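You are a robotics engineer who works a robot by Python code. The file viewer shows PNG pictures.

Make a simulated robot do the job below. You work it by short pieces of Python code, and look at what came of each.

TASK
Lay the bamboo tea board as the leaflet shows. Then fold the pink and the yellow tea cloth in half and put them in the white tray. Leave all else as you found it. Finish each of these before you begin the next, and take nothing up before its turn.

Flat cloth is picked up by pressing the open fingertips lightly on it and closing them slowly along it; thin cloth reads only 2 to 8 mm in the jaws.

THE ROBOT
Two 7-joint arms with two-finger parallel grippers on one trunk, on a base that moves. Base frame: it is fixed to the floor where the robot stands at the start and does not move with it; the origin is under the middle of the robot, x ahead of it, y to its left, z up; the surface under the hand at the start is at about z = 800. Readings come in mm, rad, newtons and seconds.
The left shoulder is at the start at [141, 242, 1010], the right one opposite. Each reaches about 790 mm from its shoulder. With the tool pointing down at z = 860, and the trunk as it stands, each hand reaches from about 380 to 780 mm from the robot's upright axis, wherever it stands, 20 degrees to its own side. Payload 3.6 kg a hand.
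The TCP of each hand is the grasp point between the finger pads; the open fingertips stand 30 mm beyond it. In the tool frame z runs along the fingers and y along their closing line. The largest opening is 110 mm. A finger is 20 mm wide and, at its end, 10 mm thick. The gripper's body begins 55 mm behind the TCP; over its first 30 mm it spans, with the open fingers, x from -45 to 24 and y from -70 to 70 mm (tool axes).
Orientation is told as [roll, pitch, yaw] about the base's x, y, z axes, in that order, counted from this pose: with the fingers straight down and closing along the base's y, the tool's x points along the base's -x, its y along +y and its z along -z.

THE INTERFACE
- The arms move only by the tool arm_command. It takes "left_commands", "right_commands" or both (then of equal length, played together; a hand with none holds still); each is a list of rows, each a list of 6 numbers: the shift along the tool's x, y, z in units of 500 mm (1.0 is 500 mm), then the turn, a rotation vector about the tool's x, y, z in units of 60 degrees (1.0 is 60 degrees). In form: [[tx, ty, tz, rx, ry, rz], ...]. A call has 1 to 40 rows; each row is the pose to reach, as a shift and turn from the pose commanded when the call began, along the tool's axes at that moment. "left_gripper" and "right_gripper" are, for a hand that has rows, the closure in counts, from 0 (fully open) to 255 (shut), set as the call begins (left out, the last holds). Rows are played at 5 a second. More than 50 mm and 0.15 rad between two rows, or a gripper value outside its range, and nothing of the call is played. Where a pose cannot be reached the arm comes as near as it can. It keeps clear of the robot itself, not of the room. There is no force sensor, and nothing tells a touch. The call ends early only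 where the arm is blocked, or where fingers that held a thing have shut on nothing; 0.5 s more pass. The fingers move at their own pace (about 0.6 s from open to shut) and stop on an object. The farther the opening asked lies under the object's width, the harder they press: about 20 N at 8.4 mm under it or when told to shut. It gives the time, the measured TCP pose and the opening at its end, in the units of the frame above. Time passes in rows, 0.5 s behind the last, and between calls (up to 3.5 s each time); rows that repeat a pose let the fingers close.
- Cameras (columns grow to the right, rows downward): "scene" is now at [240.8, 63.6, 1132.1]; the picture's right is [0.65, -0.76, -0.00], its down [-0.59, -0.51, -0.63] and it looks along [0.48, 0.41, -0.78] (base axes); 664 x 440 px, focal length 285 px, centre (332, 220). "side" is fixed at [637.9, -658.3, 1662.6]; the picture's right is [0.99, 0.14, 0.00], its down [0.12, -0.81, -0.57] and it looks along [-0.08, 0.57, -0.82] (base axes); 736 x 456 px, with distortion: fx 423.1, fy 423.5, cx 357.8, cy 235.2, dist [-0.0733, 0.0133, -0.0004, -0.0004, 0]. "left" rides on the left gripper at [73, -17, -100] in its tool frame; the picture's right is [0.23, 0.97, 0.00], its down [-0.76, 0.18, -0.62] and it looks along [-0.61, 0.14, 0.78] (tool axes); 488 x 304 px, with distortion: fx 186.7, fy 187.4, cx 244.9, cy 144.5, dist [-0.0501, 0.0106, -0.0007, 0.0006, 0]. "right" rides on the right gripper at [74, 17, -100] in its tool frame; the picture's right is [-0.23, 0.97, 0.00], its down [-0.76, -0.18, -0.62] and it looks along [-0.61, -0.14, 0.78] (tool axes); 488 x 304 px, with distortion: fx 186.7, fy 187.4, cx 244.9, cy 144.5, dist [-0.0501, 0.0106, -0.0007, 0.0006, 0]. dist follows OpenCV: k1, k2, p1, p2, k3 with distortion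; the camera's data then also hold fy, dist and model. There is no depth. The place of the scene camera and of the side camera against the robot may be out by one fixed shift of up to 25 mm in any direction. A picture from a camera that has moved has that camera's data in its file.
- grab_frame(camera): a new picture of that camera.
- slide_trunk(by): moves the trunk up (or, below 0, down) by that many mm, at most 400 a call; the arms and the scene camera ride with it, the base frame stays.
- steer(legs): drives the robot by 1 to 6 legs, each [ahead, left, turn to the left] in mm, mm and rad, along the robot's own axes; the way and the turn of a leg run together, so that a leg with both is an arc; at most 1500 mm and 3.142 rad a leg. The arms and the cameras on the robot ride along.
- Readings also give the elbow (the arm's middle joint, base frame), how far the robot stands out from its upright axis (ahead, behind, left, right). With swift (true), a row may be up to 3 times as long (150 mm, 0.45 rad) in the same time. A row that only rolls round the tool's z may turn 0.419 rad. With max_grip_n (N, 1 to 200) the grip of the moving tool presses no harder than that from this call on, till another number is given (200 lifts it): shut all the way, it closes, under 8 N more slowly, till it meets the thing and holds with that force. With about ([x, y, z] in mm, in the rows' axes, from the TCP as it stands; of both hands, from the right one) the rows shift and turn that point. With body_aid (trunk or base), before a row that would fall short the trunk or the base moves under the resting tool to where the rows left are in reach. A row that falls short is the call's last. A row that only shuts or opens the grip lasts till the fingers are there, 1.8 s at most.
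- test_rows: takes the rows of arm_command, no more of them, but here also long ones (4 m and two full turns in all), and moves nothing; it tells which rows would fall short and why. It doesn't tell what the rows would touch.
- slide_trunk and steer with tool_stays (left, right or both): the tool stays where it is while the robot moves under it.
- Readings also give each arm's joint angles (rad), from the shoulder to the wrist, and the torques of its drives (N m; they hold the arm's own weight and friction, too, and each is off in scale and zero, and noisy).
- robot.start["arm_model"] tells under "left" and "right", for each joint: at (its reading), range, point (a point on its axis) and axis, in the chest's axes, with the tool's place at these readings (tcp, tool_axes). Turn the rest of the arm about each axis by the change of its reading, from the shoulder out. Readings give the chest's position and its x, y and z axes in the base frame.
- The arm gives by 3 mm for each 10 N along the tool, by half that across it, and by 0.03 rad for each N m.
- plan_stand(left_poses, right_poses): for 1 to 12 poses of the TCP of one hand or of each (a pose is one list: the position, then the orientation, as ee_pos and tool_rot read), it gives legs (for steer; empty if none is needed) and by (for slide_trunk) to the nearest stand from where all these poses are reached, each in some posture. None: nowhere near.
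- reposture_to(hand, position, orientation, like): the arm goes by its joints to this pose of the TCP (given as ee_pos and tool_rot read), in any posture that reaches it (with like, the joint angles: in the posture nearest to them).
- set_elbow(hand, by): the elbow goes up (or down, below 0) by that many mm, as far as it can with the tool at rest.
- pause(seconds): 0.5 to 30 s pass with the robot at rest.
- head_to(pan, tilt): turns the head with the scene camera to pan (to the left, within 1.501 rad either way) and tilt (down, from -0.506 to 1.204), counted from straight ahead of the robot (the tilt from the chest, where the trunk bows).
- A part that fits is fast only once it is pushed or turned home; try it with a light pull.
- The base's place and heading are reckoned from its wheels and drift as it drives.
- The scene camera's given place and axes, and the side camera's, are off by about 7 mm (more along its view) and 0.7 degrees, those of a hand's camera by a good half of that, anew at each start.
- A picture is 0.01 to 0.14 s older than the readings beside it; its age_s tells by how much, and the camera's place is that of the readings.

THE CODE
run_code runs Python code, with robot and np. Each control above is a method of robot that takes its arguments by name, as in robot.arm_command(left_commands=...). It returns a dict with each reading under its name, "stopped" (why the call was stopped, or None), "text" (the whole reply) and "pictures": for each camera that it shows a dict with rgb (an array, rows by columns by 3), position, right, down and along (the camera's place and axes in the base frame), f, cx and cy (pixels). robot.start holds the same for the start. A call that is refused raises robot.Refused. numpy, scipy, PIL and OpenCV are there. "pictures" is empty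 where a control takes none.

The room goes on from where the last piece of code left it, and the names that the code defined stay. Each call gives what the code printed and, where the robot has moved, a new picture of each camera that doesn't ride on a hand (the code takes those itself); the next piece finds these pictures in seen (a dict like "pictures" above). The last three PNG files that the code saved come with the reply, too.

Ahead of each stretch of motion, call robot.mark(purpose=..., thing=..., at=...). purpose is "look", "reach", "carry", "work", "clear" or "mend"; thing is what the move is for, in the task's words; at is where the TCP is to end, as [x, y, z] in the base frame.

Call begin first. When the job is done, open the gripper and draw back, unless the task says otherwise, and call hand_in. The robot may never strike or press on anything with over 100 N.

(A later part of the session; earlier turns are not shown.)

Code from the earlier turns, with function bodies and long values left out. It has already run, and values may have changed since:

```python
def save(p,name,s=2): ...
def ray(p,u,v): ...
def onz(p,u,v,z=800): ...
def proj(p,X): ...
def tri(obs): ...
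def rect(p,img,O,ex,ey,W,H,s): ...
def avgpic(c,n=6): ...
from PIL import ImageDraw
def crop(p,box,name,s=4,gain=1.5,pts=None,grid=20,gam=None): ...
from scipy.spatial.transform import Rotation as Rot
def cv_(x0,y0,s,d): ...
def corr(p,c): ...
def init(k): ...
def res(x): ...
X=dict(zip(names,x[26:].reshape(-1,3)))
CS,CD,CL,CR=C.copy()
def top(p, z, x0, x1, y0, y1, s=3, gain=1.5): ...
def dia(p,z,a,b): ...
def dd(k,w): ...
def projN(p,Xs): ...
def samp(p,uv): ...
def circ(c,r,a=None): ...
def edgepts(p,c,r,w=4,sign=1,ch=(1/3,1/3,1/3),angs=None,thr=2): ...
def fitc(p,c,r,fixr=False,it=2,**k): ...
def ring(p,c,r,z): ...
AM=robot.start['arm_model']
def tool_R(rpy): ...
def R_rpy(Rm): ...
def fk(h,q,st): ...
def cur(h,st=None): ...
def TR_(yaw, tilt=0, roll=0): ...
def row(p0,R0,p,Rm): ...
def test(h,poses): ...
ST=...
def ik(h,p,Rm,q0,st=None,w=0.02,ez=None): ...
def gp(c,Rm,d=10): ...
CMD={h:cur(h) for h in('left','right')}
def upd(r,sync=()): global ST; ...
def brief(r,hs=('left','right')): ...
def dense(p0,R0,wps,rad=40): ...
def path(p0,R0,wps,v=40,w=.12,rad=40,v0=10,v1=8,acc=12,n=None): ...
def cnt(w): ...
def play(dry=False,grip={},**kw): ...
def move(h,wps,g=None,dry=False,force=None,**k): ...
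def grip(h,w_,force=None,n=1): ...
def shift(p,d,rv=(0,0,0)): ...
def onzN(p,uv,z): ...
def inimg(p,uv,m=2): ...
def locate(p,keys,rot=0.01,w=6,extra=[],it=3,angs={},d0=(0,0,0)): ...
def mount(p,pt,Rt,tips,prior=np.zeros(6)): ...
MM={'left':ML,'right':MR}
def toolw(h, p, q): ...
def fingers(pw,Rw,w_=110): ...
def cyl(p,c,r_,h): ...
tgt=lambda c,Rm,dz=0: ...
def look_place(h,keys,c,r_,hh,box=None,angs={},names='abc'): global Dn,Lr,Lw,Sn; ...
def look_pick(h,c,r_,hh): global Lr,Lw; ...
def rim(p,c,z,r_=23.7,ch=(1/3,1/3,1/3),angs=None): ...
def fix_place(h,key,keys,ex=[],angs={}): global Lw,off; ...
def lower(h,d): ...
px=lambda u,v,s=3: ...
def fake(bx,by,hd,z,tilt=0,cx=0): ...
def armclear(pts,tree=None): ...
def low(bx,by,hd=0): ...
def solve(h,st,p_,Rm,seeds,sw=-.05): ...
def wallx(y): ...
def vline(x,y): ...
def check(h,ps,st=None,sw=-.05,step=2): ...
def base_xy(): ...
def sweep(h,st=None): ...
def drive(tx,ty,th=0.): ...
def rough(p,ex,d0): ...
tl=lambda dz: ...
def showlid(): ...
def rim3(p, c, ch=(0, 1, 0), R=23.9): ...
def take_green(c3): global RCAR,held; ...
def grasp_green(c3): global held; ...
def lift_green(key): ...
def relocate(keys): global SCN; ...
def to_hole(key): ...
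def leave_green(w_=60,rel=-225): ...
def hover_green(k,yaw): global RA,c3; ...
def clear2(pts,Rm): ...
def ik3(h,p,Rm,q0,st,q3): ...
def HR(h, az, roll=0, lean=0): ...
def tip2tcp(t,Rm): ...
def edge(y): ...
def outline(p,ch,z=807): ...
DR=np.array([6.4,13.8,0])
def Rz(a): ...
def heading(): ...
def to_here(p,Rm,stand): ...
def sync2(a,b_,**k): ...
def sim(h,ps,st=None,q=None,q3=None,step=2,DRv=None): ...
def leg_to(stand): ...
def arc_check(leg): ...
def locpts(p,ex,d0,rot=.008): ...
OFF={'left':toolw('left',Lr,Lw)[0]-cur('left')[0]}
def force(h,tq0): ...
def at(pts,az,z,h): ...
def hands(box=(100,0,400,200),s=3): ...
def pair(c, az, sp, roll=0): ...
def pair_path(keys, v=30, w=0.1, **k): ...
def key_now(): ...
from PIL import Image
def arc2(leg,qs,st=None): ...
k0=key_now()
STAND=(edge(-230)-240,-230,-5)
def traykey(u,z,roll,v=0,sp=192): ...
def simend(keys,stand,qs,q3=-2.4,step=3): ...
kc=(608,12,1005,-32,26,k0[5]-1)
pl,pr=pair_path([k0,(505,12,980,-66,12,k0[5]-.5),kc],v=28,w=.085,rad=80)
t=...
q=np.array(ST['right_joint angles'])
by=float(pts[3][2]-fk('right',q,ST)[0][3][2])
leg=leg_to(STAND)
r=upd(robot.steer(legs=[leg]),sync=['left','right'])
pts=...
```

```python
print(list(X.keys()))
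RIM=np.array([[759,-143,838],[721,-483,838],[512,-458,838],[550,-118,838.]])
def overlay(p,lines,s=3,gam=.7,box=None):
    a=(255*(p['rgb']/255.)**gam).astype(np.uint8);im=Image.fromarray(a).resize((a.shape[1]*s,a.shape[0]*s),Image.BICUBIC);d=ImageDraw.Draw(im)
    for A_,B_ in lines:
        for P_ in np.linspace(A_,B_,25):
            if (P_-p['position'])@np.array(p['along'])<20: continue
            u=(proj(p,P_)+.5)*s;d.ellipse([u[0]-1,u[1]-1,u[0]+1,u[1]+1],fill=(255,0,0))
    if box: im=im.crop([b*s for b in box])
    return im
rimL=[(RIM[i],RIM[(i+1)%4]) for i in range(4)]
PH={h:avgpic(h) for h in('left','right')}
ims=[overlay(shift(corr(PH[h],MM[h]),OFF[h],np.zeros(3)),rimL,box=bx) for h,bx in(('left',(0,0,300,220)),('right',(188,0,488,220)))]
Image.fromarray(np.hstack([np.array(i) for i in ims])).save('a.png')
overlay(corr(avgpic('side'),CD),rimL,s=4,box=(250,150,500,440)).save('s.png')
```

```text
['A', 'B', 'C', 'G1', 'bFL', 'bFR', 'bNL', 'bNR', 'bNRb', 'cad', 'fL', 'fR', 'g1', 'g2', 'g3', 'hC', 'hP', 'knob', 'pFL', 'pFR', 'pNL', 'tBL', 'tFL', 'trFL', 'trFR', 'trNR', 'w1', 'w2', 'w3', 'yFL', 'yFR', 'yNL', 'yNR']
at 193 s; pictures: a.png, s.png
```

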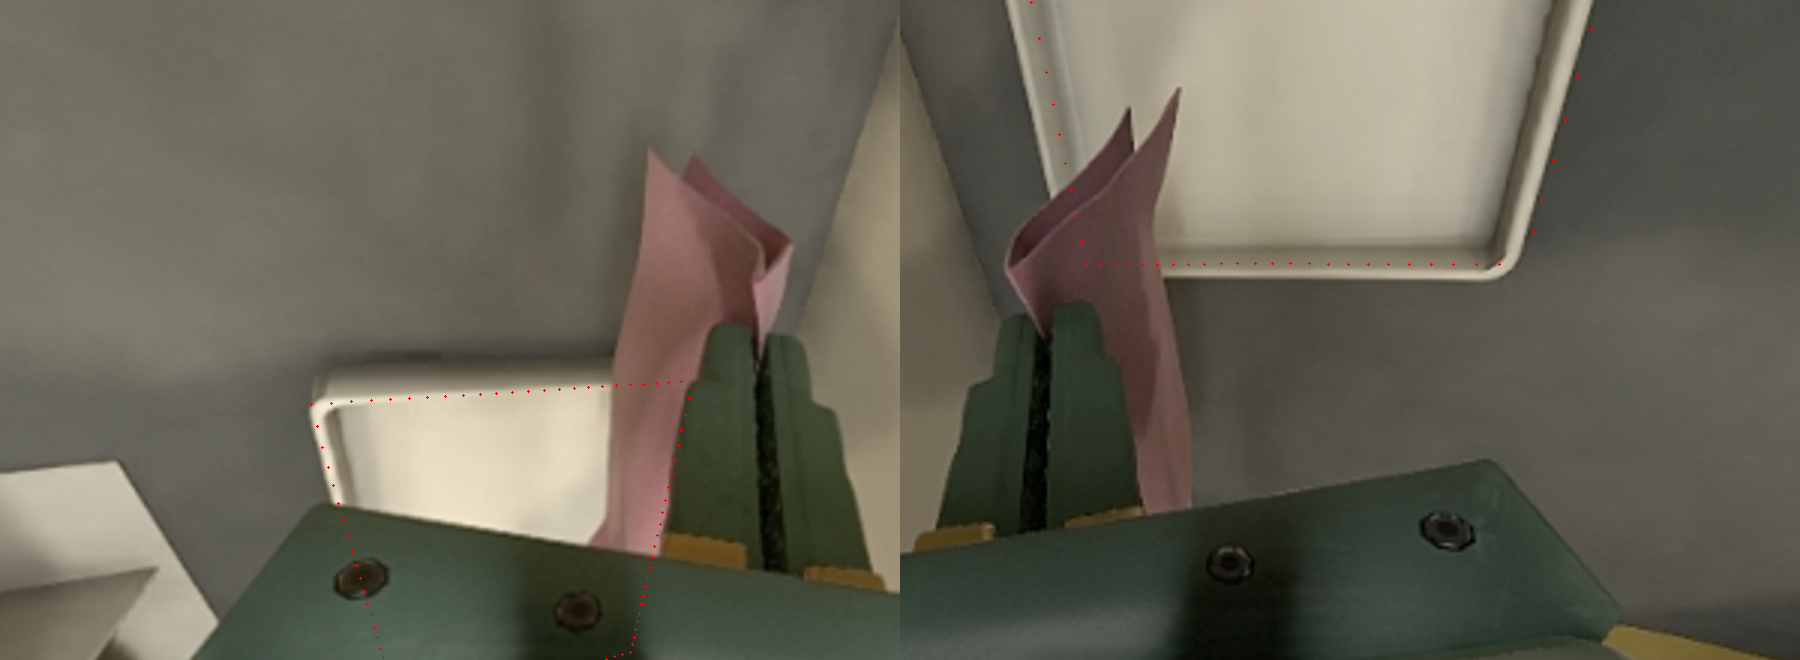

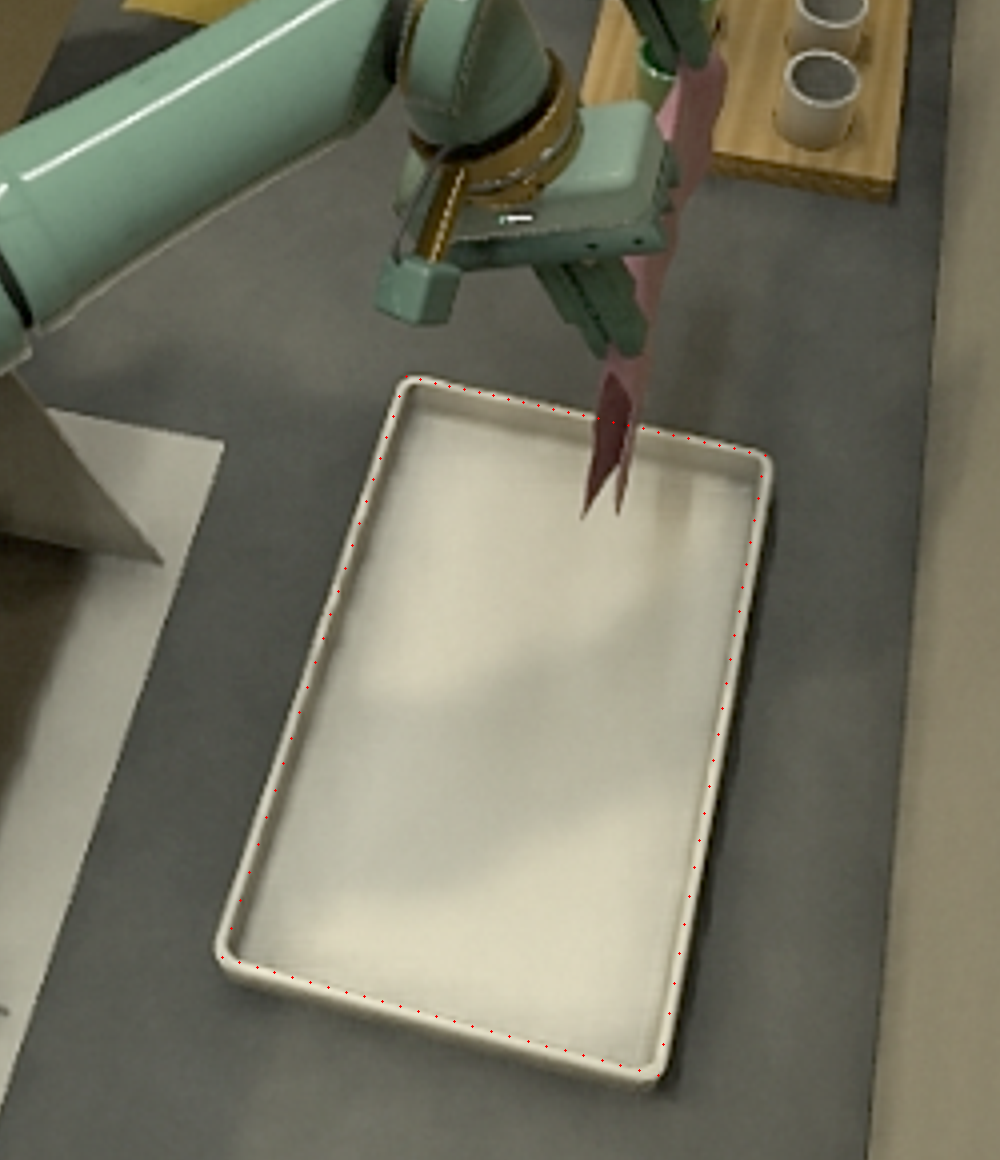

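```python
OFF={'left':np.array([-1.5,4,4.5]),'right':np.array([-3.5,-1,5.])};OM=(OFF['left']+OFF['right'])/2
# leaflet as seen from the scene camera, for the arm's clearance
pc=corr(avgpic('scene'),CS)
LF=np.array([[408,-160,1070],[372,-577,1070],[222,-566,805],[257,-149,805.]])
overlay(shift(pc,[0,0,0],np.zeros(3)),[(LF[i],LF[(i+1)%4]) for i in range(4)],s=2).save('c.png')
def tk(u,z,roll,v=20,sp=191):
    k=np.array(traykey(u,z,roll,v,sp));k[:3]-=OM;return k
k1=key_now()
S1=[k1,tk(80,990,26,v=70),tk(84,950,26)]
S2=[tk(84,950,26),tk(82,922,26),tk(52,905,25),tk(10,872,23),tk(-28,838,21),tk(-36,828,20)]
for q3 in(-1.8,-2.13,-2.4):
    print('q3',q3)
    pl,pr=pair_path(S1,v=28,w=.085,rad=60);qr=sim('right',pr,q3=q3,DRv=OM*[1,1,0])
    pl,pr=pair_path(S2,v=12,w=.085,rad=20);sim('right',pr,q=qr,q3=q3,DRv=OM*[1,1,0])
sim('left',pl,DRv=OM*[1,1,0])
pl,pr=pair_path(S1,v=28,w=.085,rad=60);play(left=pl,right=pr,dry=True)
```

```text
q3 -1.8
right [(22, 0), (20, 0), (15, 0), (8, 0), (0, 0), (-8, 0), (-9, 0)] 
   end [ 2.29  0.25 -1.8   1.14  2.07 -1.58 -0.18] min [ 2.29 -0.27 -1.8   0.72  2.07 -1.75 -0.18] max [ 2.41  0.25 -1.8   1.14  2.32 -1.58 -0.05]
right [(-12, 0), (-21, 0), (-23, 0), (-25, 0), (-25, 0), (-24, 0), (-22, 0), (-21, 0), (-21, 0)] 
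   end [ 2.14  0.45 -1.8   1.75  1.87 -1.58  0.27] min [ 2.14  0.25 -1.8   1.15  1.87 -1.58 -0.17] max [ 2.28  0.45 -1.8   1.75  2.05 -1.55  0.27]
q3 -2.13
right [(48, 0), (48, 0), (46, 0), (41, 0), (35, 0), (30, 0), (29, 0)] 
   end [ 2.46  0.18 -2.13  1.14  2.28 -1.34 -0.3 ] min [ 2.46 -0.32 -2.13  0.72  2.28 -1.58 -0.31] max [ 2.54  0.18 -2.13  1.14  2.62 -1.34 -0.18]
right [(26, 0), (20, 0), (23, 0), (24, 0), (23, 0), (20, 0), (17, 0), (12, 0), (9, 0)] 
   end [ 2.39  0.35 -2.13  1.75  1.95 -1.24  0.16] min [ 2.39  0.18 -2.13  1.15  1.95 -1.33 -0.29] max [ 2.45  0.35 -2.13  1.75  2.26 -1.24  0.16]
q3 -2.4
right [(59, 0), (66, 0), (68, 0), (63, 0), (59, 0), (57, 0), (56, 0)] 
   end [ 2.58  0.08 -2.4   1.14  2.51 -1.16 -0.45] min [ 2.58 -0.36 -2.4   0.72  2.51 -1.5  -0.45] max [ 2.63  0.08 -2.31  1.14  2.82 -1.16 -0.26]
right [(54, 0), (51, 0), (56, 0), (60, 0), (59, 0), (54, 0), (45, 0), (35, 0), (33, 0)] 
   end [ 2.58  0.2  -2.4   1.75  2.08 -0.93  0.02] min [ 2.56  0.08 -2.4   1.15  2.08 -1.15 -0.44] max [ 2.61  0.2  -2.4   1.75  2.49 -0.93  0.02]
left [(123, 0), (125, 0), (121, 0), (115, 0), (107, 0), (99, 0), (87, 0), (78, 0), (77, 0)] 
   end [ 1.7   0.47 -1.24  1.75  1.81 -2.09  0.28] min [ 1.7   0.25 -1.24  1.13  1.75 -2.09 -0.15] max [ 1.98  0.47 -1.24  1.75  1.81 -1.94  0.28]
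12 rows: every row is in reach
at 193 s; pictures: scene, side, c.png
```

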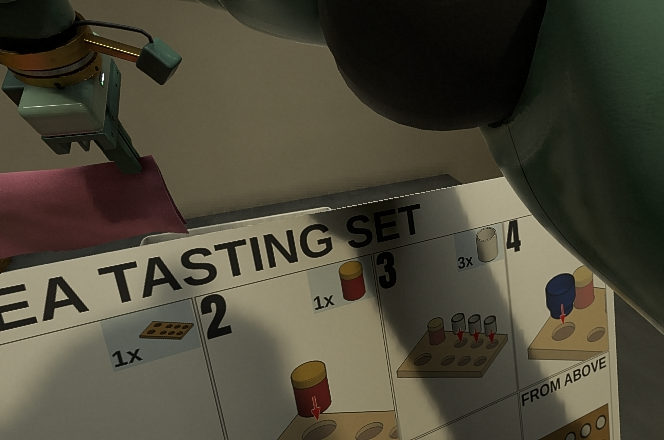

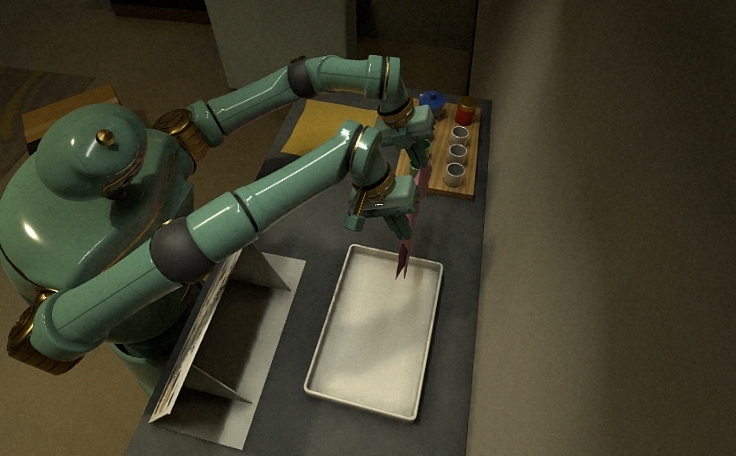

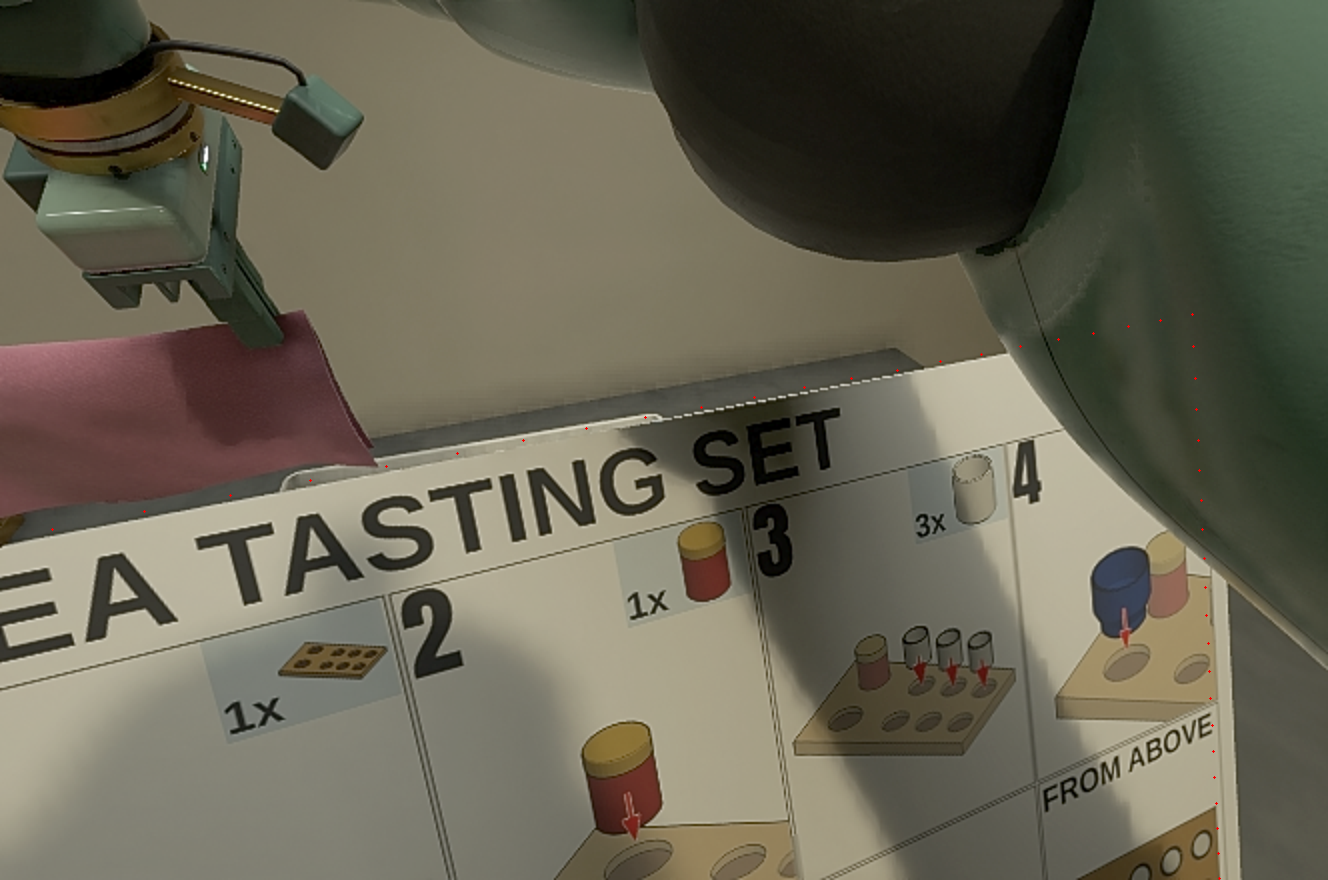

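```python
def jac(h,q,st):
    p0,R0=fk(h,q,st);J=[]
    for i in range(7):
        p1,R1=fk(h,q+1e-5*np.eye(7)[i],st);J.append(np.r_[(p1[-1]-p0[-1])/1000,Rot.from_matrix(R1@R0.T).as_rotvec()]/1e-5)
    return np.array(J).T,p0,R0
def minnorm(h,ps,q,st,p0R0,Wt=np.ones(7),sub=4,DRv=np.zeros(3)):
    q=np.array(q,float);prev=p0R0;out=[];qs=[]
    for p_,Rm in ps:
        for t in np.arange(1,sub+1)/sub:
            pt=prev[0]+(p_-prev[0])*t;Rt=Rot.from_rotvec(Rot.from_matrix(Rm@prev[1].T).as_rotvec()*t).as_matrix()@prev[1]
            for it in range(2):
                J,P0,R0=jac(h,q,st);e=np.r_[(pt-P0[-1])/1000,Rot.from_matrix(Rt@R0.T).as_rotvec()]
                q=q+np.linalg.pinv(J/Wt)@e/Wt
        prev=(p_,Rm);P0,R0=fk(h,q,st);out.append(int(clear2(P0+DRv,R0)));qs.append(q)
    return np.array(qs),out
st0=low(-68,200.3,-31);P0_=pair(k0[:3],k0[3],k0[5],k0[4])
pl0,pr0=pair_path([k0,(505,12,980,-66,12,k0[5]-.5),kc],v=28,w=.085,rad=80)
print(minnorm('right',pr0,[2.5,.11,-1.7,1.76,2.66,-1.71,1.66],st0,P0_['right'])[0][[3,8,12,-1]],'\n true 2.25 -0.28 -1.37  0.7   1.98 -2.    0.07')
print(minnorm('left',pl0,[2.06,.4,-1.33,1.39,2.57,-2.4,-.79],st0,P0_['left'])[0][-1],'\n true 2.12  0.78 -1.24  1.48  2.09 -2.09 -0.21')
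pl,pr=pair_path(S1,v=28,w=.085,rad=60);qs,o=minnorm('right',pr,ST['right_joint angles'],ST,CMD['right'],DRv=OM*[1,1,0]);print(qs[-1],o)
pl2,pr2=pair_path(S2,v=12,w=.085,rad=20);qs2,o=minnorm('right',pr2,qs[-1],ST,pr[-1],DRv=OM*[1,1,0]);print(qs2[-1],o)
```

```text
[[ 2.49  0.05 -1.69  1.6   2.69 -1.87  1.48]
 [ 2.43 -0.07 -1.62  1.26  2.6  -2.12  1.05]
 [ 2.32 -0.17 -1.5   0.99  2.31 -2.16  0.6 ]
 [ 2.26 -0.28 -1.4   0.7   2.   -1.99  0.07]] 
 true 2.25 -0.28 -1.37  0.7   1.98 -2.    0.07
[ 2.14  0.77 -1.27  1.48  2.1  -2.07 -0.21] 
 true 2.12  0.78 -1.24  1.48  2.09 -2.09 -0.21
[ 2.51  0.14 -2.24  1.14  2.36 -1.27 -0.36] [48, 49, 50, 50, 50, 48, 46, 44, 43, 42, 41, 41]
[ 2.58  0.2  -2.39  1.75  2.07 -0.94  0.02] [39, 37, 37, 40, 44, 47, 50, 52, 53, 52, 50, 48, 44, 39, 35, 33]
at 193 s; pictures: none, as the robot has not moved
```

```python
pl,pr=pair_path(S1,v=26,w=.085,rad=60)
robot.mark(purpose='carry',thing='pink tea cloth',at=pr[-1][0].tolist())
r=play(left=pl,right=pr)
pts,Rm=fk('right',ST['right_joint angles'],ST);print(clear2(pts+OM*[1,1,0],Rm))
PH={h:avgpic(h,4) for h in('left','right')}
ims=[overlay(shift(corr(PH[h],MM[h]),OFF[h],np.zeros(3)),rimL,box=bx) for h,bx in(('left',(20,0,320,220)),('right',(168,0,468,220)))]
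Image.fromarray(np.hstack([np.array(i) for i in ims])).save('a.png')
overlay(corr(avgpic('side'),CD),[],s=4,box=(200,170,500,440)).save('s.png')
```

```text
t 196.1 stopped None chest [110.4, -243.6, 1017.6] base [-12.9, -233.3, -0.084]
left [ 721.6 -196.2  972.3] [0.456, 0.0, -1.688] w 2.4 dcmd [-0.4 -0.4  0.1] [-0.  -0.1 -0.2] elbow [457.9, 22.0, 1054.9] q [ 2.03  0.26 -1.31  1.13  1.83 -1.91 -0.16]
right [ 699.6 -386.2  971.6] [-0.454, -0.001, 1.457] w 2.4 dcmd [-0.7 -0.7 -0.6] [ 0.1 -0.  -0. ] elbow [383.1, -548.1, 1148.0] q [ 2.41  0.21 -2.01  1.15  2.2  -1.43 -0.25]
16.20792301880452
at 197 s; pictures: scene, side, a.png, s.png
```

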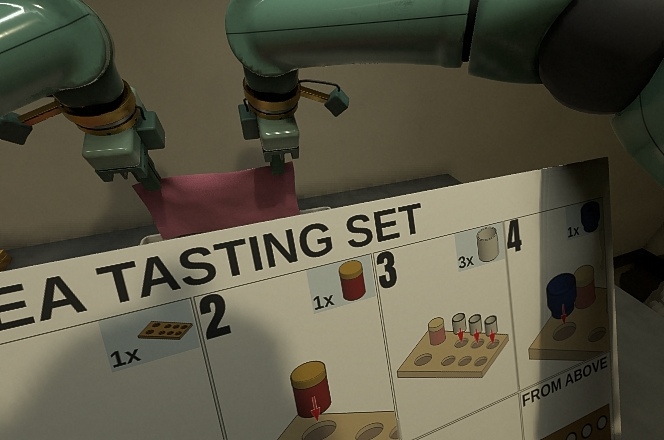

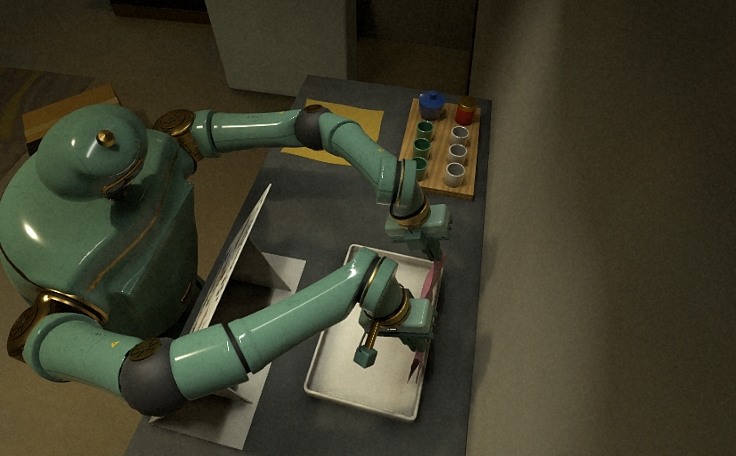

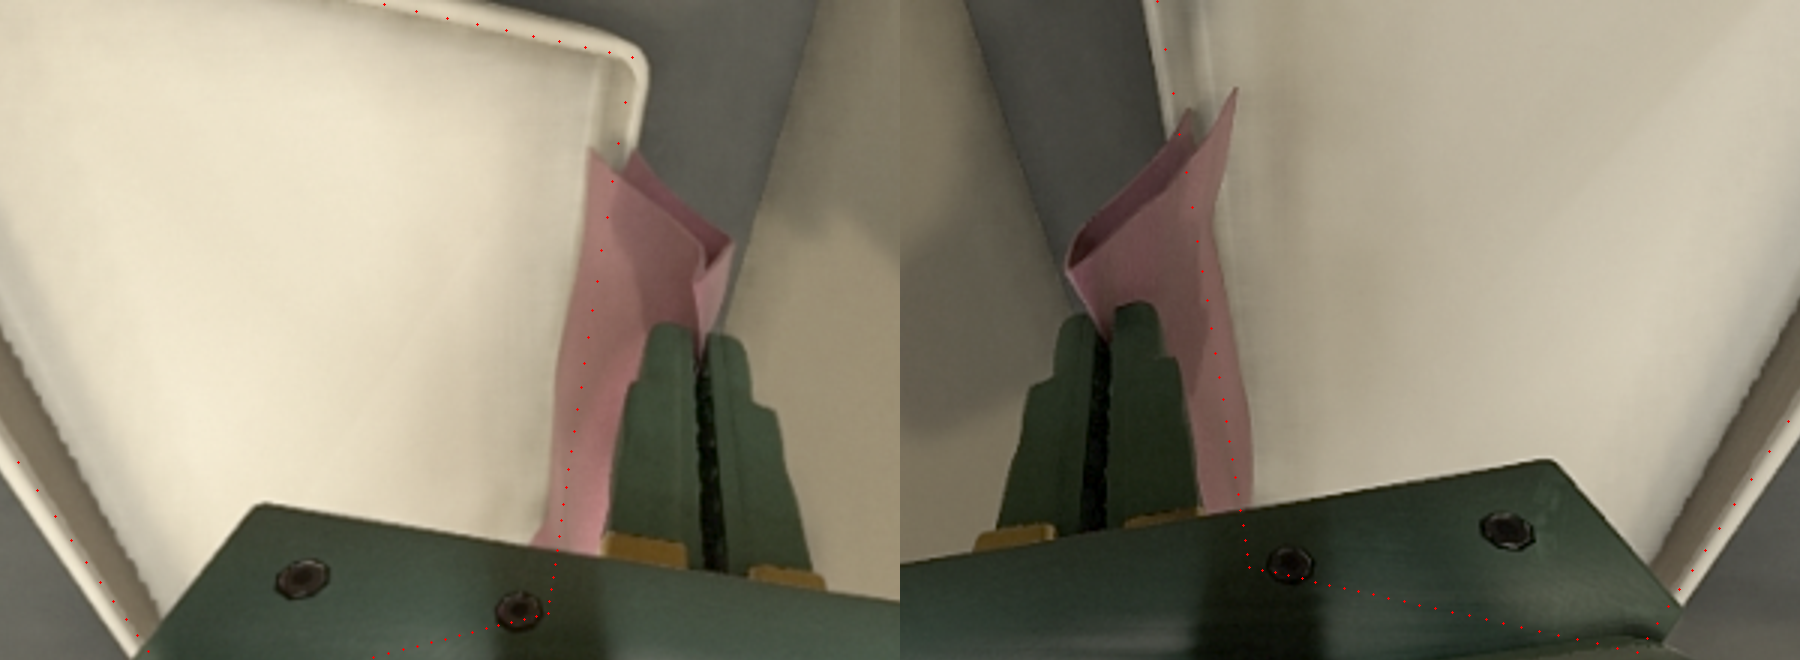

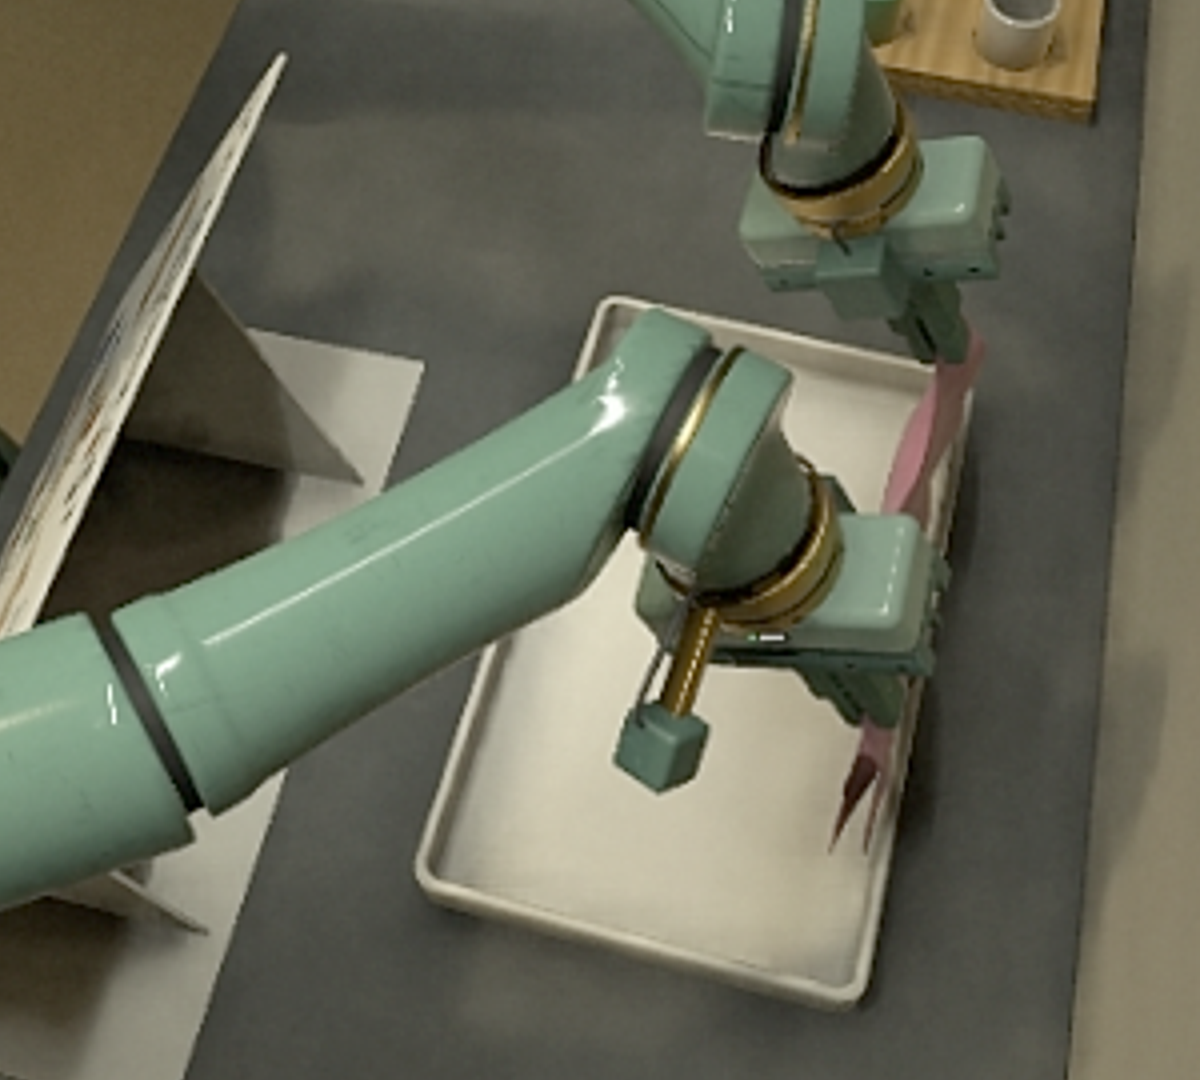

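```python
q=np.array(ST['right_joint angles'])
for q3 in(-2.01,-2.2,-2.4,-2.5):
    qq,e,pts=ik3('right',*CMD['right'],q,ST,q3);print(q3,qq,round(e,1),pts[3],clear2(pts+OM*[1,1,0],CMD['right'][1]))
by=float(pts[3][2]-fk('right',q,ST)[0][3][2])+8;print(by)
r=upd(robot.set_elbow(hand='right',by=by));brief(r)
pts,Rm=fk('right',ST['right_joint angles'],ST);print(clear2(pts+OM*[1,1,0],Rm))
S2=[key_now(),tk(80,922,26),tk(52,905,25),tk(10,872,22),tk(-24,842,19),tk(-32,832,18)]
pl2,pr2=pair_path(S2,v=14,w=.085,rad=20);qs2,o=minnorm('right',pr2,ST['right_joint angles'],ST,CMD['right'],DRv=OM*[1,1,0]);print(qs2[-1],o)
for q3 in(-2.1,-2.25): sim('right',pr2,q3=q3,DRv=OM*[1,1,0])
```

```text
-2.01 [ 2.4   0.21 -2.01  1.14  2.2  -1.43 -0.25] 0.0 [ 384.16 -547.37 1146.51] 14.906437427442938
-2.2 [ 2.5   0.15 -2.2   1.14  2.33 -1.3  -0.34] 0.0 [ 375.39 -532.76 1168.21] 36.53650634100772
-2.4 [ 2.58  0.08 -2.4   1.14  2.51 -1.16 -0.45] 0.0 [ 365.81 -511.89 1187.82] 55.585042873567005
-2.5 [ 2.62  0.03 -2.5   1.14  2.61 -1.1  -0.52] 0.0 [ 361.03 -499.46 1195.92] 63.76768373774692
56.159984059334874
t 197.9 stopped None chest [109.8, -243.7, 1018.7] base [-12.9, -233.3, -0.084]
left [ 721.3 -196.6  972.3] [0.456, -0.002, -1.688] w 2.4 dcmd [-0.7 -0.8  0.1] [-0.1 -0.1 -0.2] elbow [457.0, 22.0, 1056.0] q [ 2.03  0.26 -1.31  1.13  1.83 -1.91 -0.16]
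right [ 699.6 -386.   971.8] [-0.453, -0.002, 1.455] w 2.4 dcmd [-0.7 -0.5 -0.4] [ 0.1  0.  -0.1] elbow [358.0, -494.1, 1200.2] q [ 2.63  0.01 -2.54  1.14  2.66 -1.08 -0.55]
68.48678014117483
[ 2.72 -0.02 -2.65  1.7   2.48 -0.68 -0.36] [66, 65, 67, 72, 76, 76, 75, 69, 64, 59, 53, 48, 43, 41]
right [(23, 0), (17, 0), (19, 0), (19, 0), (16, 0), (12, 0), (7, 0), (5, 0)] 
   end [ 2.37  0.35 -2.1   1.7   2.01 -1.28  0.11] min [ 2.37  0.19 -2.1   1.15  2.01 -1.35 -0.28] max [ 2.44  0.35 -2.1   1.7   2.24 -1.28  0.11]
right [(40, 0), (35, 0), (40, 0), (41, 0), (40, 0), (36, 0), (29, 0), (27, 0)] 
   end [ 2.48  0.28 -2.25  1.7   2.08 -1.12  0.03] min [ 2.48  0.14 -2.25  1.15  2.08 -1.25 -0.35] max [ 2.51  0.28 -2.25  1.7   2.35 -1.12  0.03]
at 198 s; pictures: scene, side
```

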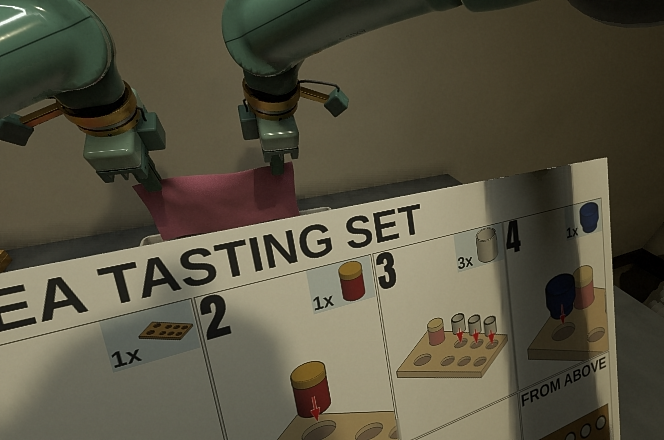

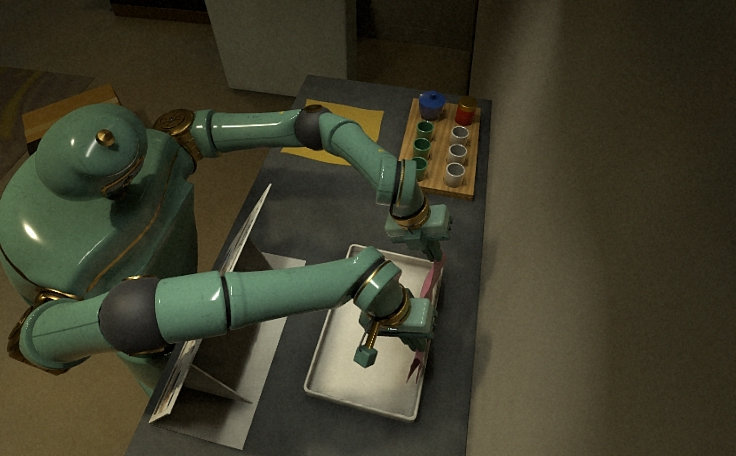

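```python
def clr(h='right'):
    pts,Rm=fk(h,ST[h+'_joint angles'],ST);return round(clear2(pts+OM*[1,1,0],Rm))
robot.mark(purpose='carry',thing='pink tea cloth',at=pr2[-1][0].tolist())
r=play(left=pl2[:7],right=pr2[:7]);print(clr(),key_now())
overlay(corr(avgpic('side',3),CD),[],s=4,box=(200,170,500,440)).save('s.png')
hands((60,0,440,220),2)
if ST['right_joint angles'][2]<-2.33:
    r=play(left=pl2[7:],right=pr2[7:]);print(clr(),clr('left'),key_now())
    overlay(corr(avgpic('side',3),CD),[],s=4,box=(200,170,500,440)).save('s.png')
    hands((40,0,460,220),2)
```

```text
t 200.0 stopped None chest [109.8, -243.6, 1018.8] base [-12.8, -233.3, -0.084]
left [ 670.  -190.6  911.4] [0.41, -0.002, -1.688] w 2.4 dcmd [-0.4 -0.7  0.2] [-0.1  0.  -0.2] elbow [453.1, 64.0, 1026.1] q [ 1.94  0.4  -1.37  1.46  1.83 -1.9   0.04]
right [ 648.5 -380.1  911.2] [-0.409, -0.005, 1.456] w 2.4 dcmd [-0.3 -0.4  0. ] [ 0.3  0.  -0.1] elbow [362.7, -548.0, 1183.0] q [ 2.56  0.2  -2.32  1.47  2.23 -1.09 -0.19]
52 [ 671.48 -286.13  883.69   -6.5    23.49  191.  ]
at 200 s; pictures: scene, side, s.png, a.png
```

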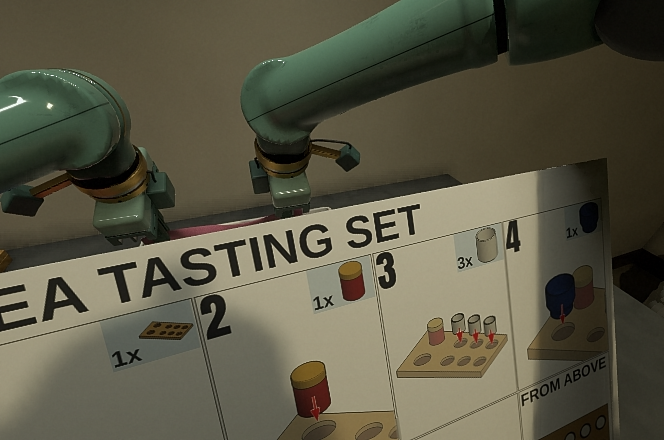

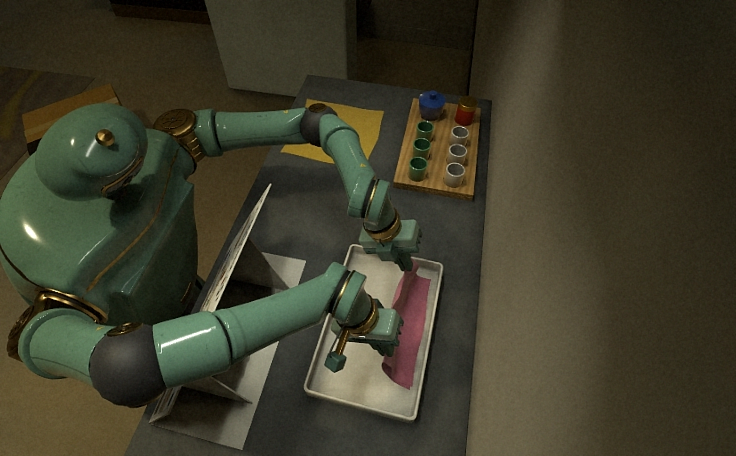

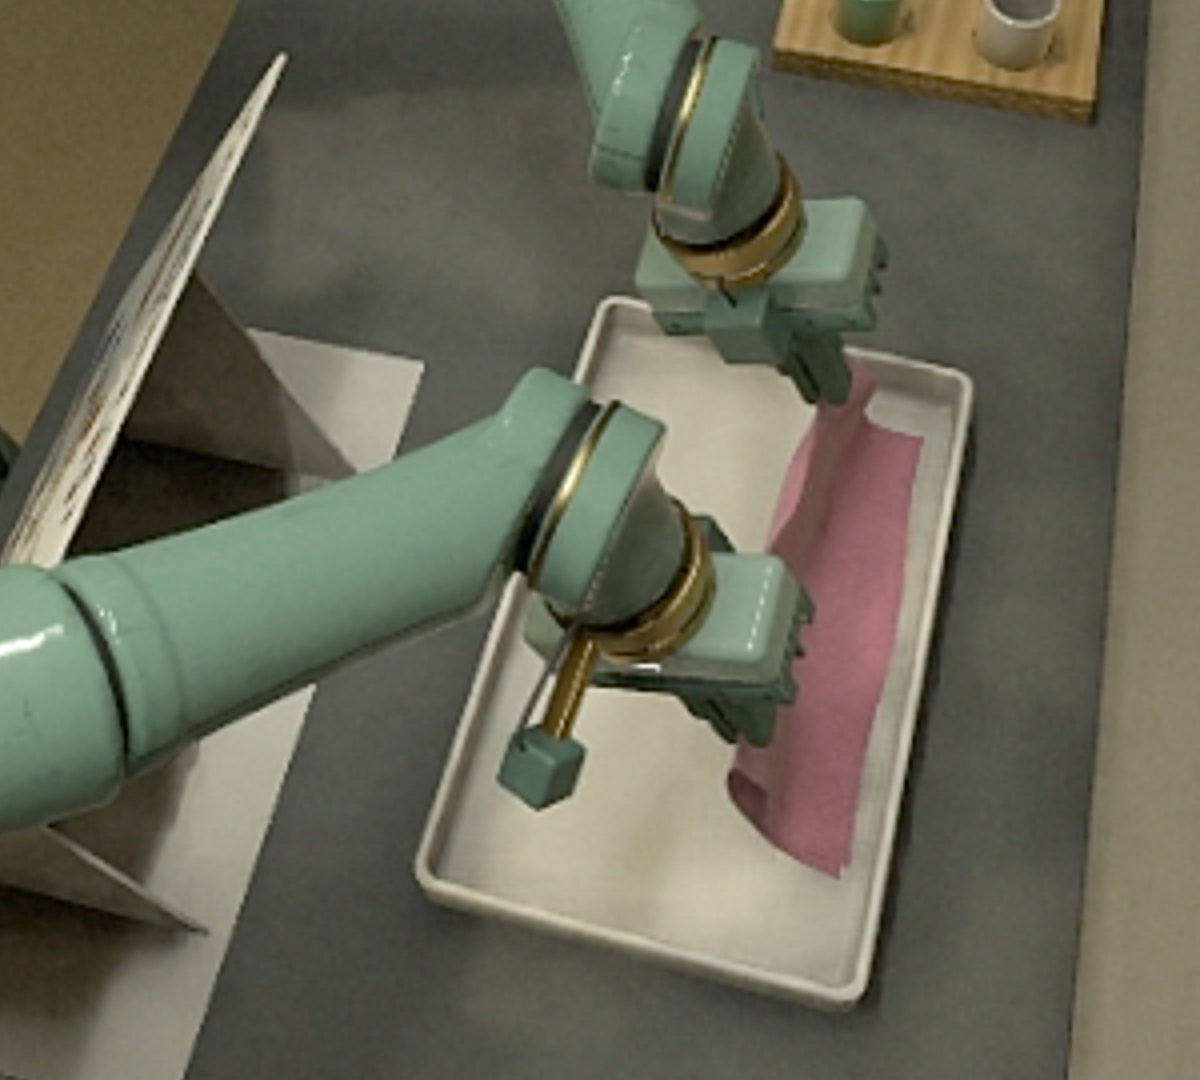

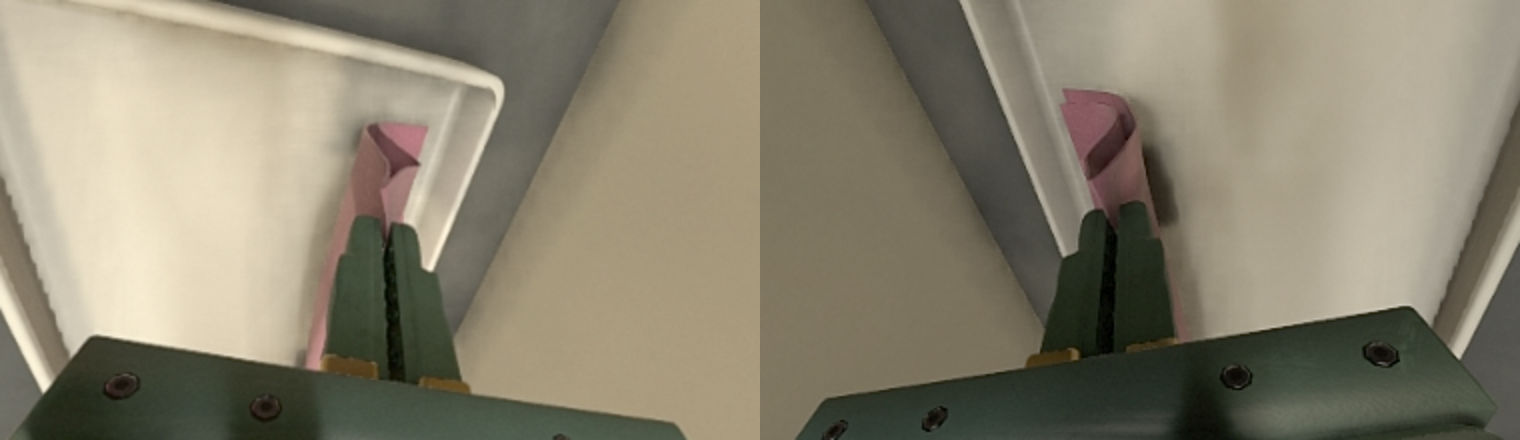

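```python
def ksim(h,ps,q,st,p0R0,pull,hold=2.5,sub=2):
    q=np.array(q,float);prev=p0R0;qs=[];rg=np.array(AM[h]['range'])
    seq=list(ps)+[ps[-1]]*int(hold)
    for p_,Rm in seq:
        for t in np.arange(1,sub+1)/sub:
            pt=prev[0]+(p_-prev[0])*t;Rt=Rot.from_rotvec(Rot.from_matrix(Rm@prev[1].T).as_rotvec()*t).as_matrix()@prev[1]
            J,P0,R0=jac(h,q,st);e=np.r_[(pt-P0[-1])/1000,Rot.from_matrix(Rt@R0.T).as_rotvec()];Ji=np.linalg.pinv(J)
            q=q+Ji@e+(np.eye(7)-Ji@J)@pull(q,rg)*(.2/sub);q=np.clip(q,rg[:,0],rg[:,1])
        prev=(p_,Rm);qs.append(q)
    return np.array(qs)
st1=low(-12.8,-233.3,-4.8)
pl1,pr1=pair_path(S1,v=26,w=.085,rad=60);P1_=pair(k1[:3],k1[3],k1[5],k1[4])
D=[('right',pr0,[2.5,.11,-1.7,1.76,2.66,-1.71,1.66],st0,P0_['right'],-1.37),('left',pl0,[2.06,.4,-1.33,1.39,2.57,-2.4,-.79],st0,P0_['left'],-1.24),
('right',pr1,[2.54,-.34,-2.13,.69,2.63,-1.59,-.18],st1,P1_['right'],-2.01),('left',pl1,[2.11,.78,-1.24,1.48,2.09,-2.09,-.21],st1,P1_['left'],-1.31),
('right',pr2[:7],[2.63,.01,-2.54,1.14,2.66,-1.08,-.55],st1,pr1[-1],-2.32),('left',pl2[:7],[2.03,.26,-1.31,1.13,1.83,-1.91,-.16],st1,pl1[-1],-1.37)]
def res(pull): return np.array([ksim(h,ps,q,st,p0,pull)[-1][2]-t for h,ps,q,st,p0,t in D])
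print('none',res(lambda q,rg:0*q))
def bar(k,m,frac=False):
    def f(q,rg):
        mm=m*(rg[:,1]-rg[:,0]) if frac else m
        return k*(np.maximum(0,mm-(q-rg[:,0]))-np.maximum(0,mm-(rg[:,1]-q)))
    return f
for m in(.2,.3,.4,.6):
    for k in(.5,2,6): print('bar',m,k,res(bar(k,m)))
for k in(.03,.1): print('centre',k,res(lambda q,rg:k*(rg.mean(1)-q)))
```

```text
none [-0.02 -0.03 -0.23  0.   -0.25 -0.  ]
bar 0.2 0.5 [-0.02 -0.03 -0.22  0.   -0.24 -0.  ]
bar 0.2 2 [-0.02 -0.03 -0.21  0.   -0.16 -0.  ]
bar 0.2 6 [-0.02 -0.03 -0.19  0.   -0.07 -0.  ]
bar 0.3 0.5 [-0.01 -0.03 -0.21  0.   -0.23 -0.  ]
bar 0.3 2 [ 0.01 -0.03 -0.18  0.   -0.09 -0.  ]
bar 0.3 6 [ 0.03 -0.03 -0.11  0.    0.04 -0.  ]
bar 0.4 0.5 [-0.   -0.03 -0.18  0.   -0.19 -0.  ]
bar 0.4 2 [ 0.03 -0.04 -0.1   0.    0.   -0.  ]
bar 0.4 6 [ 0.04 -0.06  0.01  0.    0.14 -0.  ]
bar 0.6 0.5 [ 0.04 -0.07 -0.03  0.   -0.08 -0.  ]
bar 0.6 2 [ 0.07 -0.11  0.12  0.    0.23 -0.  ]
bar 0.6 6 [-0.04 -0.12  0.27  0.    0.35 -0.  ]
centre 0.03 [ 0.02 -0.02 -0.07  0.04 -0.21  0.02]
centre 0.1 [ 0.1   0.01  0.23  0.11 -0.02  0.07]
at 200 s; pictures: none, as the robot has not moved
```

```python
for m,k in((.08,3),(.1,1.5),(.1,3),(.12,.8),(.15,.5)): print('frac',m,k,res(bar(k,m,True)))
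print('abs',res(bar(1.2,.5)))
pc=corr(avgpic('scene',3),CS);pts,Rm=fk('right',ST['right_joint angles'],ST);print(pts)
im=overlay(pc,[(LF[i],LF[(i+1)%4]) for i in range(4)],s=2);d=ImageDraw.Draw(im)
for i,r_ in [(2,52),(3,52),(4,48),(5,56)]:
    for P_ in np.linspace(pts[i],pts[i+1],8):
        v=P_-pc['position'];v/=np.linalg.norm(v);a=np.cross(v,[0,0,1.]);a/=np.linalg.norm(a);b=np.cross(v,a)
        for t in np.linspace(0,2*np.pi,40):
            Q=P_+r_*(np.cos(t)*a+np.sin(t)*b)
            if (Q-pc['position'])@np.array(pc['along'])>30:
                u=proj(pc,Q)*2;d.point([tuple(u)],fill='yellow')
im.save('c.png')
```

```text
frac 0.08 3 [ 0.1  -0.05 -0.06  0.    0.08 -0.  ]
frac 0.1 1.5 [ 0.08 -0.09 -0.02  0.    0.05 -0.  ]
frac 0.1 3 [ 0.11 -0.11  0.05  0.    0.19 -0.  ]
frac 0.12 0.8 [ 0.05 -0.12  0.02  0.    0.01 -0.  ]
frac 0.15 0.5 [ 0.02 -0.16  0.1  -0.01 -0.   -0.  ]
abs [ 0.04 -0.05 -0.06  0.    0.01 -0.  ]
[[ 113.37 -418.22 1012.4 ]
 [ 107.67 -485.98 1012.4 ]
 [ 179.32 -510.45 1067.55]
 [ 363.39 -547.89 1182.64]
 [ 444.28 -498.28 1164.39]
 [ 572.71 -372.61 1086.47]
 [ 594.61 -374.89 1036.02]
 [ 648.16 -380.38  912.16]]
at 200 s; pictures: c.png
```

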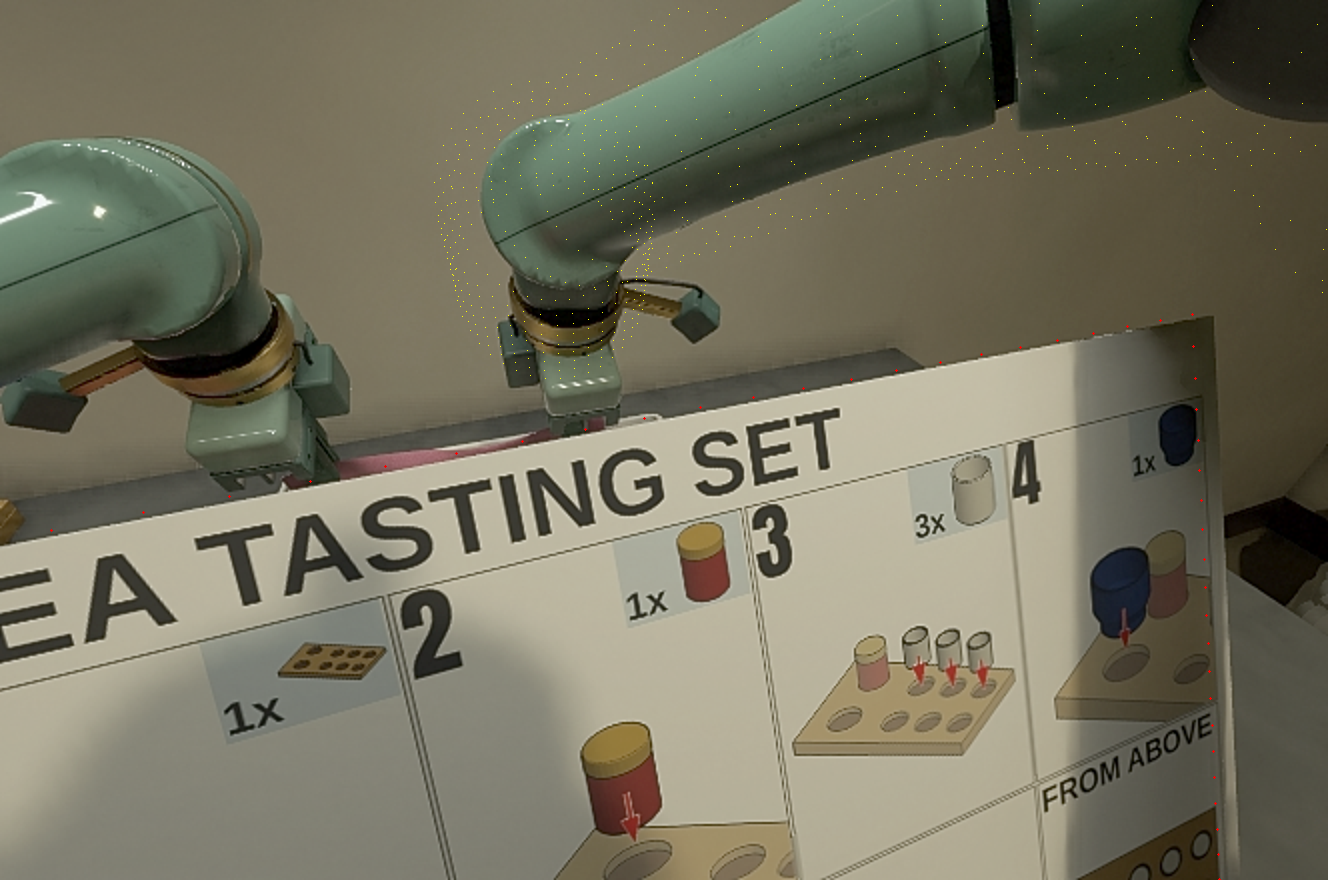

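```python
def ksimc(h,ps,q=None,p0=None,st=None,models=((1.2,.5,False),(3,.1,True),(.5,.15,True)),DRv=None,hold=2.5):
    st=st or ST;DRv=OM*[1,1,0] if DRv is None else DRv;q=ST[h+'_joint angles'] if q is None else q;p0=p0 or CMD[h]
    for k,m,f in models:
        qs=ksim(h,ps,q,st,p0,bar(k,m,f),hold=hold);o=[]
        for x in qs:
            P0,R0=fk(h,x,st);o.append(int(clear2(P0+DRv,R0)))
        print(h,o,qs[-1])
    return qs[-1]
S3=[key_now(),tk(8,868,22),tk(-24,842,20),tk(-33,832,19)]
pl3,pr3=pair_path(S3,v=15,w=.085,rad=20);print(len(pl3))
S4=[S3[-1],tk(-44,850,18),tk(-44,900,18),tk(-10,1000,24,v=60),tk(20,1010,26,v=190)]
pl4,pr4=pair_path(S4,v=30,w=.085,rad=40)
ksimc('right',pr3+[pr3[-1]]*8+pr4);ksimc('left',pl3+[pl3[-1]]*8+pl4,models=((1.2,.5,False),))
```

```text
8
right [49, 47, 44, 41, 37, 33, 29, 26, 25, 23, 22, 21, 20, 19, 18, 17, 19, 23, 31, 41, 52, 60, 65, 68, 66, 60, 54, 48, 41, 36, 33, 32, 32] [ 2.45 -0.25 -1.88  0.76  2.38 -1.7  -0.05]
right [45, 40, 35, 31, 26, 22, 17, 12, 10, 8, 6, 4, 3, 2, 1, 1, 4, 11, 20, 30, 40, 49, 56, 61, 60, 55, 49, 42, 36, 31, 27, 26, 25] [ 2.42 -0.24 -1.8   0.76  2.32 -1.75 -0.02]
right [48, 46, 44, 40, 36, 32, 27, 24, 22, 21, 19, 17, 15, 13, 11, 9, 11, 16, 23, 32, 40, 46, 52, 55, 53, 48, 42, 35, 30, 25, 22, 21, 20] [ 2.4  -0.24 -1.75  0.76  2.27 -1.78 -0.  ]
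left [110, 107, 103, 98, 93, 87, 83, 82, 82, 82, 82, 82, 82, 82, 82, 82, 78, 73, 70, 72, 81, 93, 98, 106, 116, 130, 146, 161, 173, 182, 187, 187, 187] [ 2.1   0.74 -1.23  1.46  2.08 -2.09 -0.2 ]
at 200 s; pictures: none, as the robot has not moved
```

```python
r=play(left=pl3,right=pr3);print(clr(),clr('left'),key_now())
overlay(corr(avgpic('side',3),CD),[],s=4,box=(200,170,500,440)).save('s.png')
hands((40,0,460,220),2)
```

```text
t 202.3 stopped None chest [110.1, -243.6, 1018.2] base [-12.8, -233.3, -0.084]
left [ 608.7 -183.4  855.7] [0.333, 0.003, -1.684] w 2.4 dcmd [-0.4 -0.5  0.1] [ 0.2 -0.1  0. ] elbow [446.0, 92.8, 1004.0] q [ 1.88  0.49 -1.45  1.73  1.85 -1.9   0.23]
right [ 586.6 -372.9  855.6] [-0.328, -0.001, 1.454] w 2.4 dcmd [-0.9 -0.2 -0. ] [ 0.1  0.2 -0.2] elbow [370.1, -580.9, 1152.9] q [ 2.45  0.31 -2.2   1.73  2.03 -1.17  0.09]
22 81 [ 607.98 -278.89  827.25   -6.5    19.    191.  ]
at 202 s; pictures: scene, side, s.png, a.png
```

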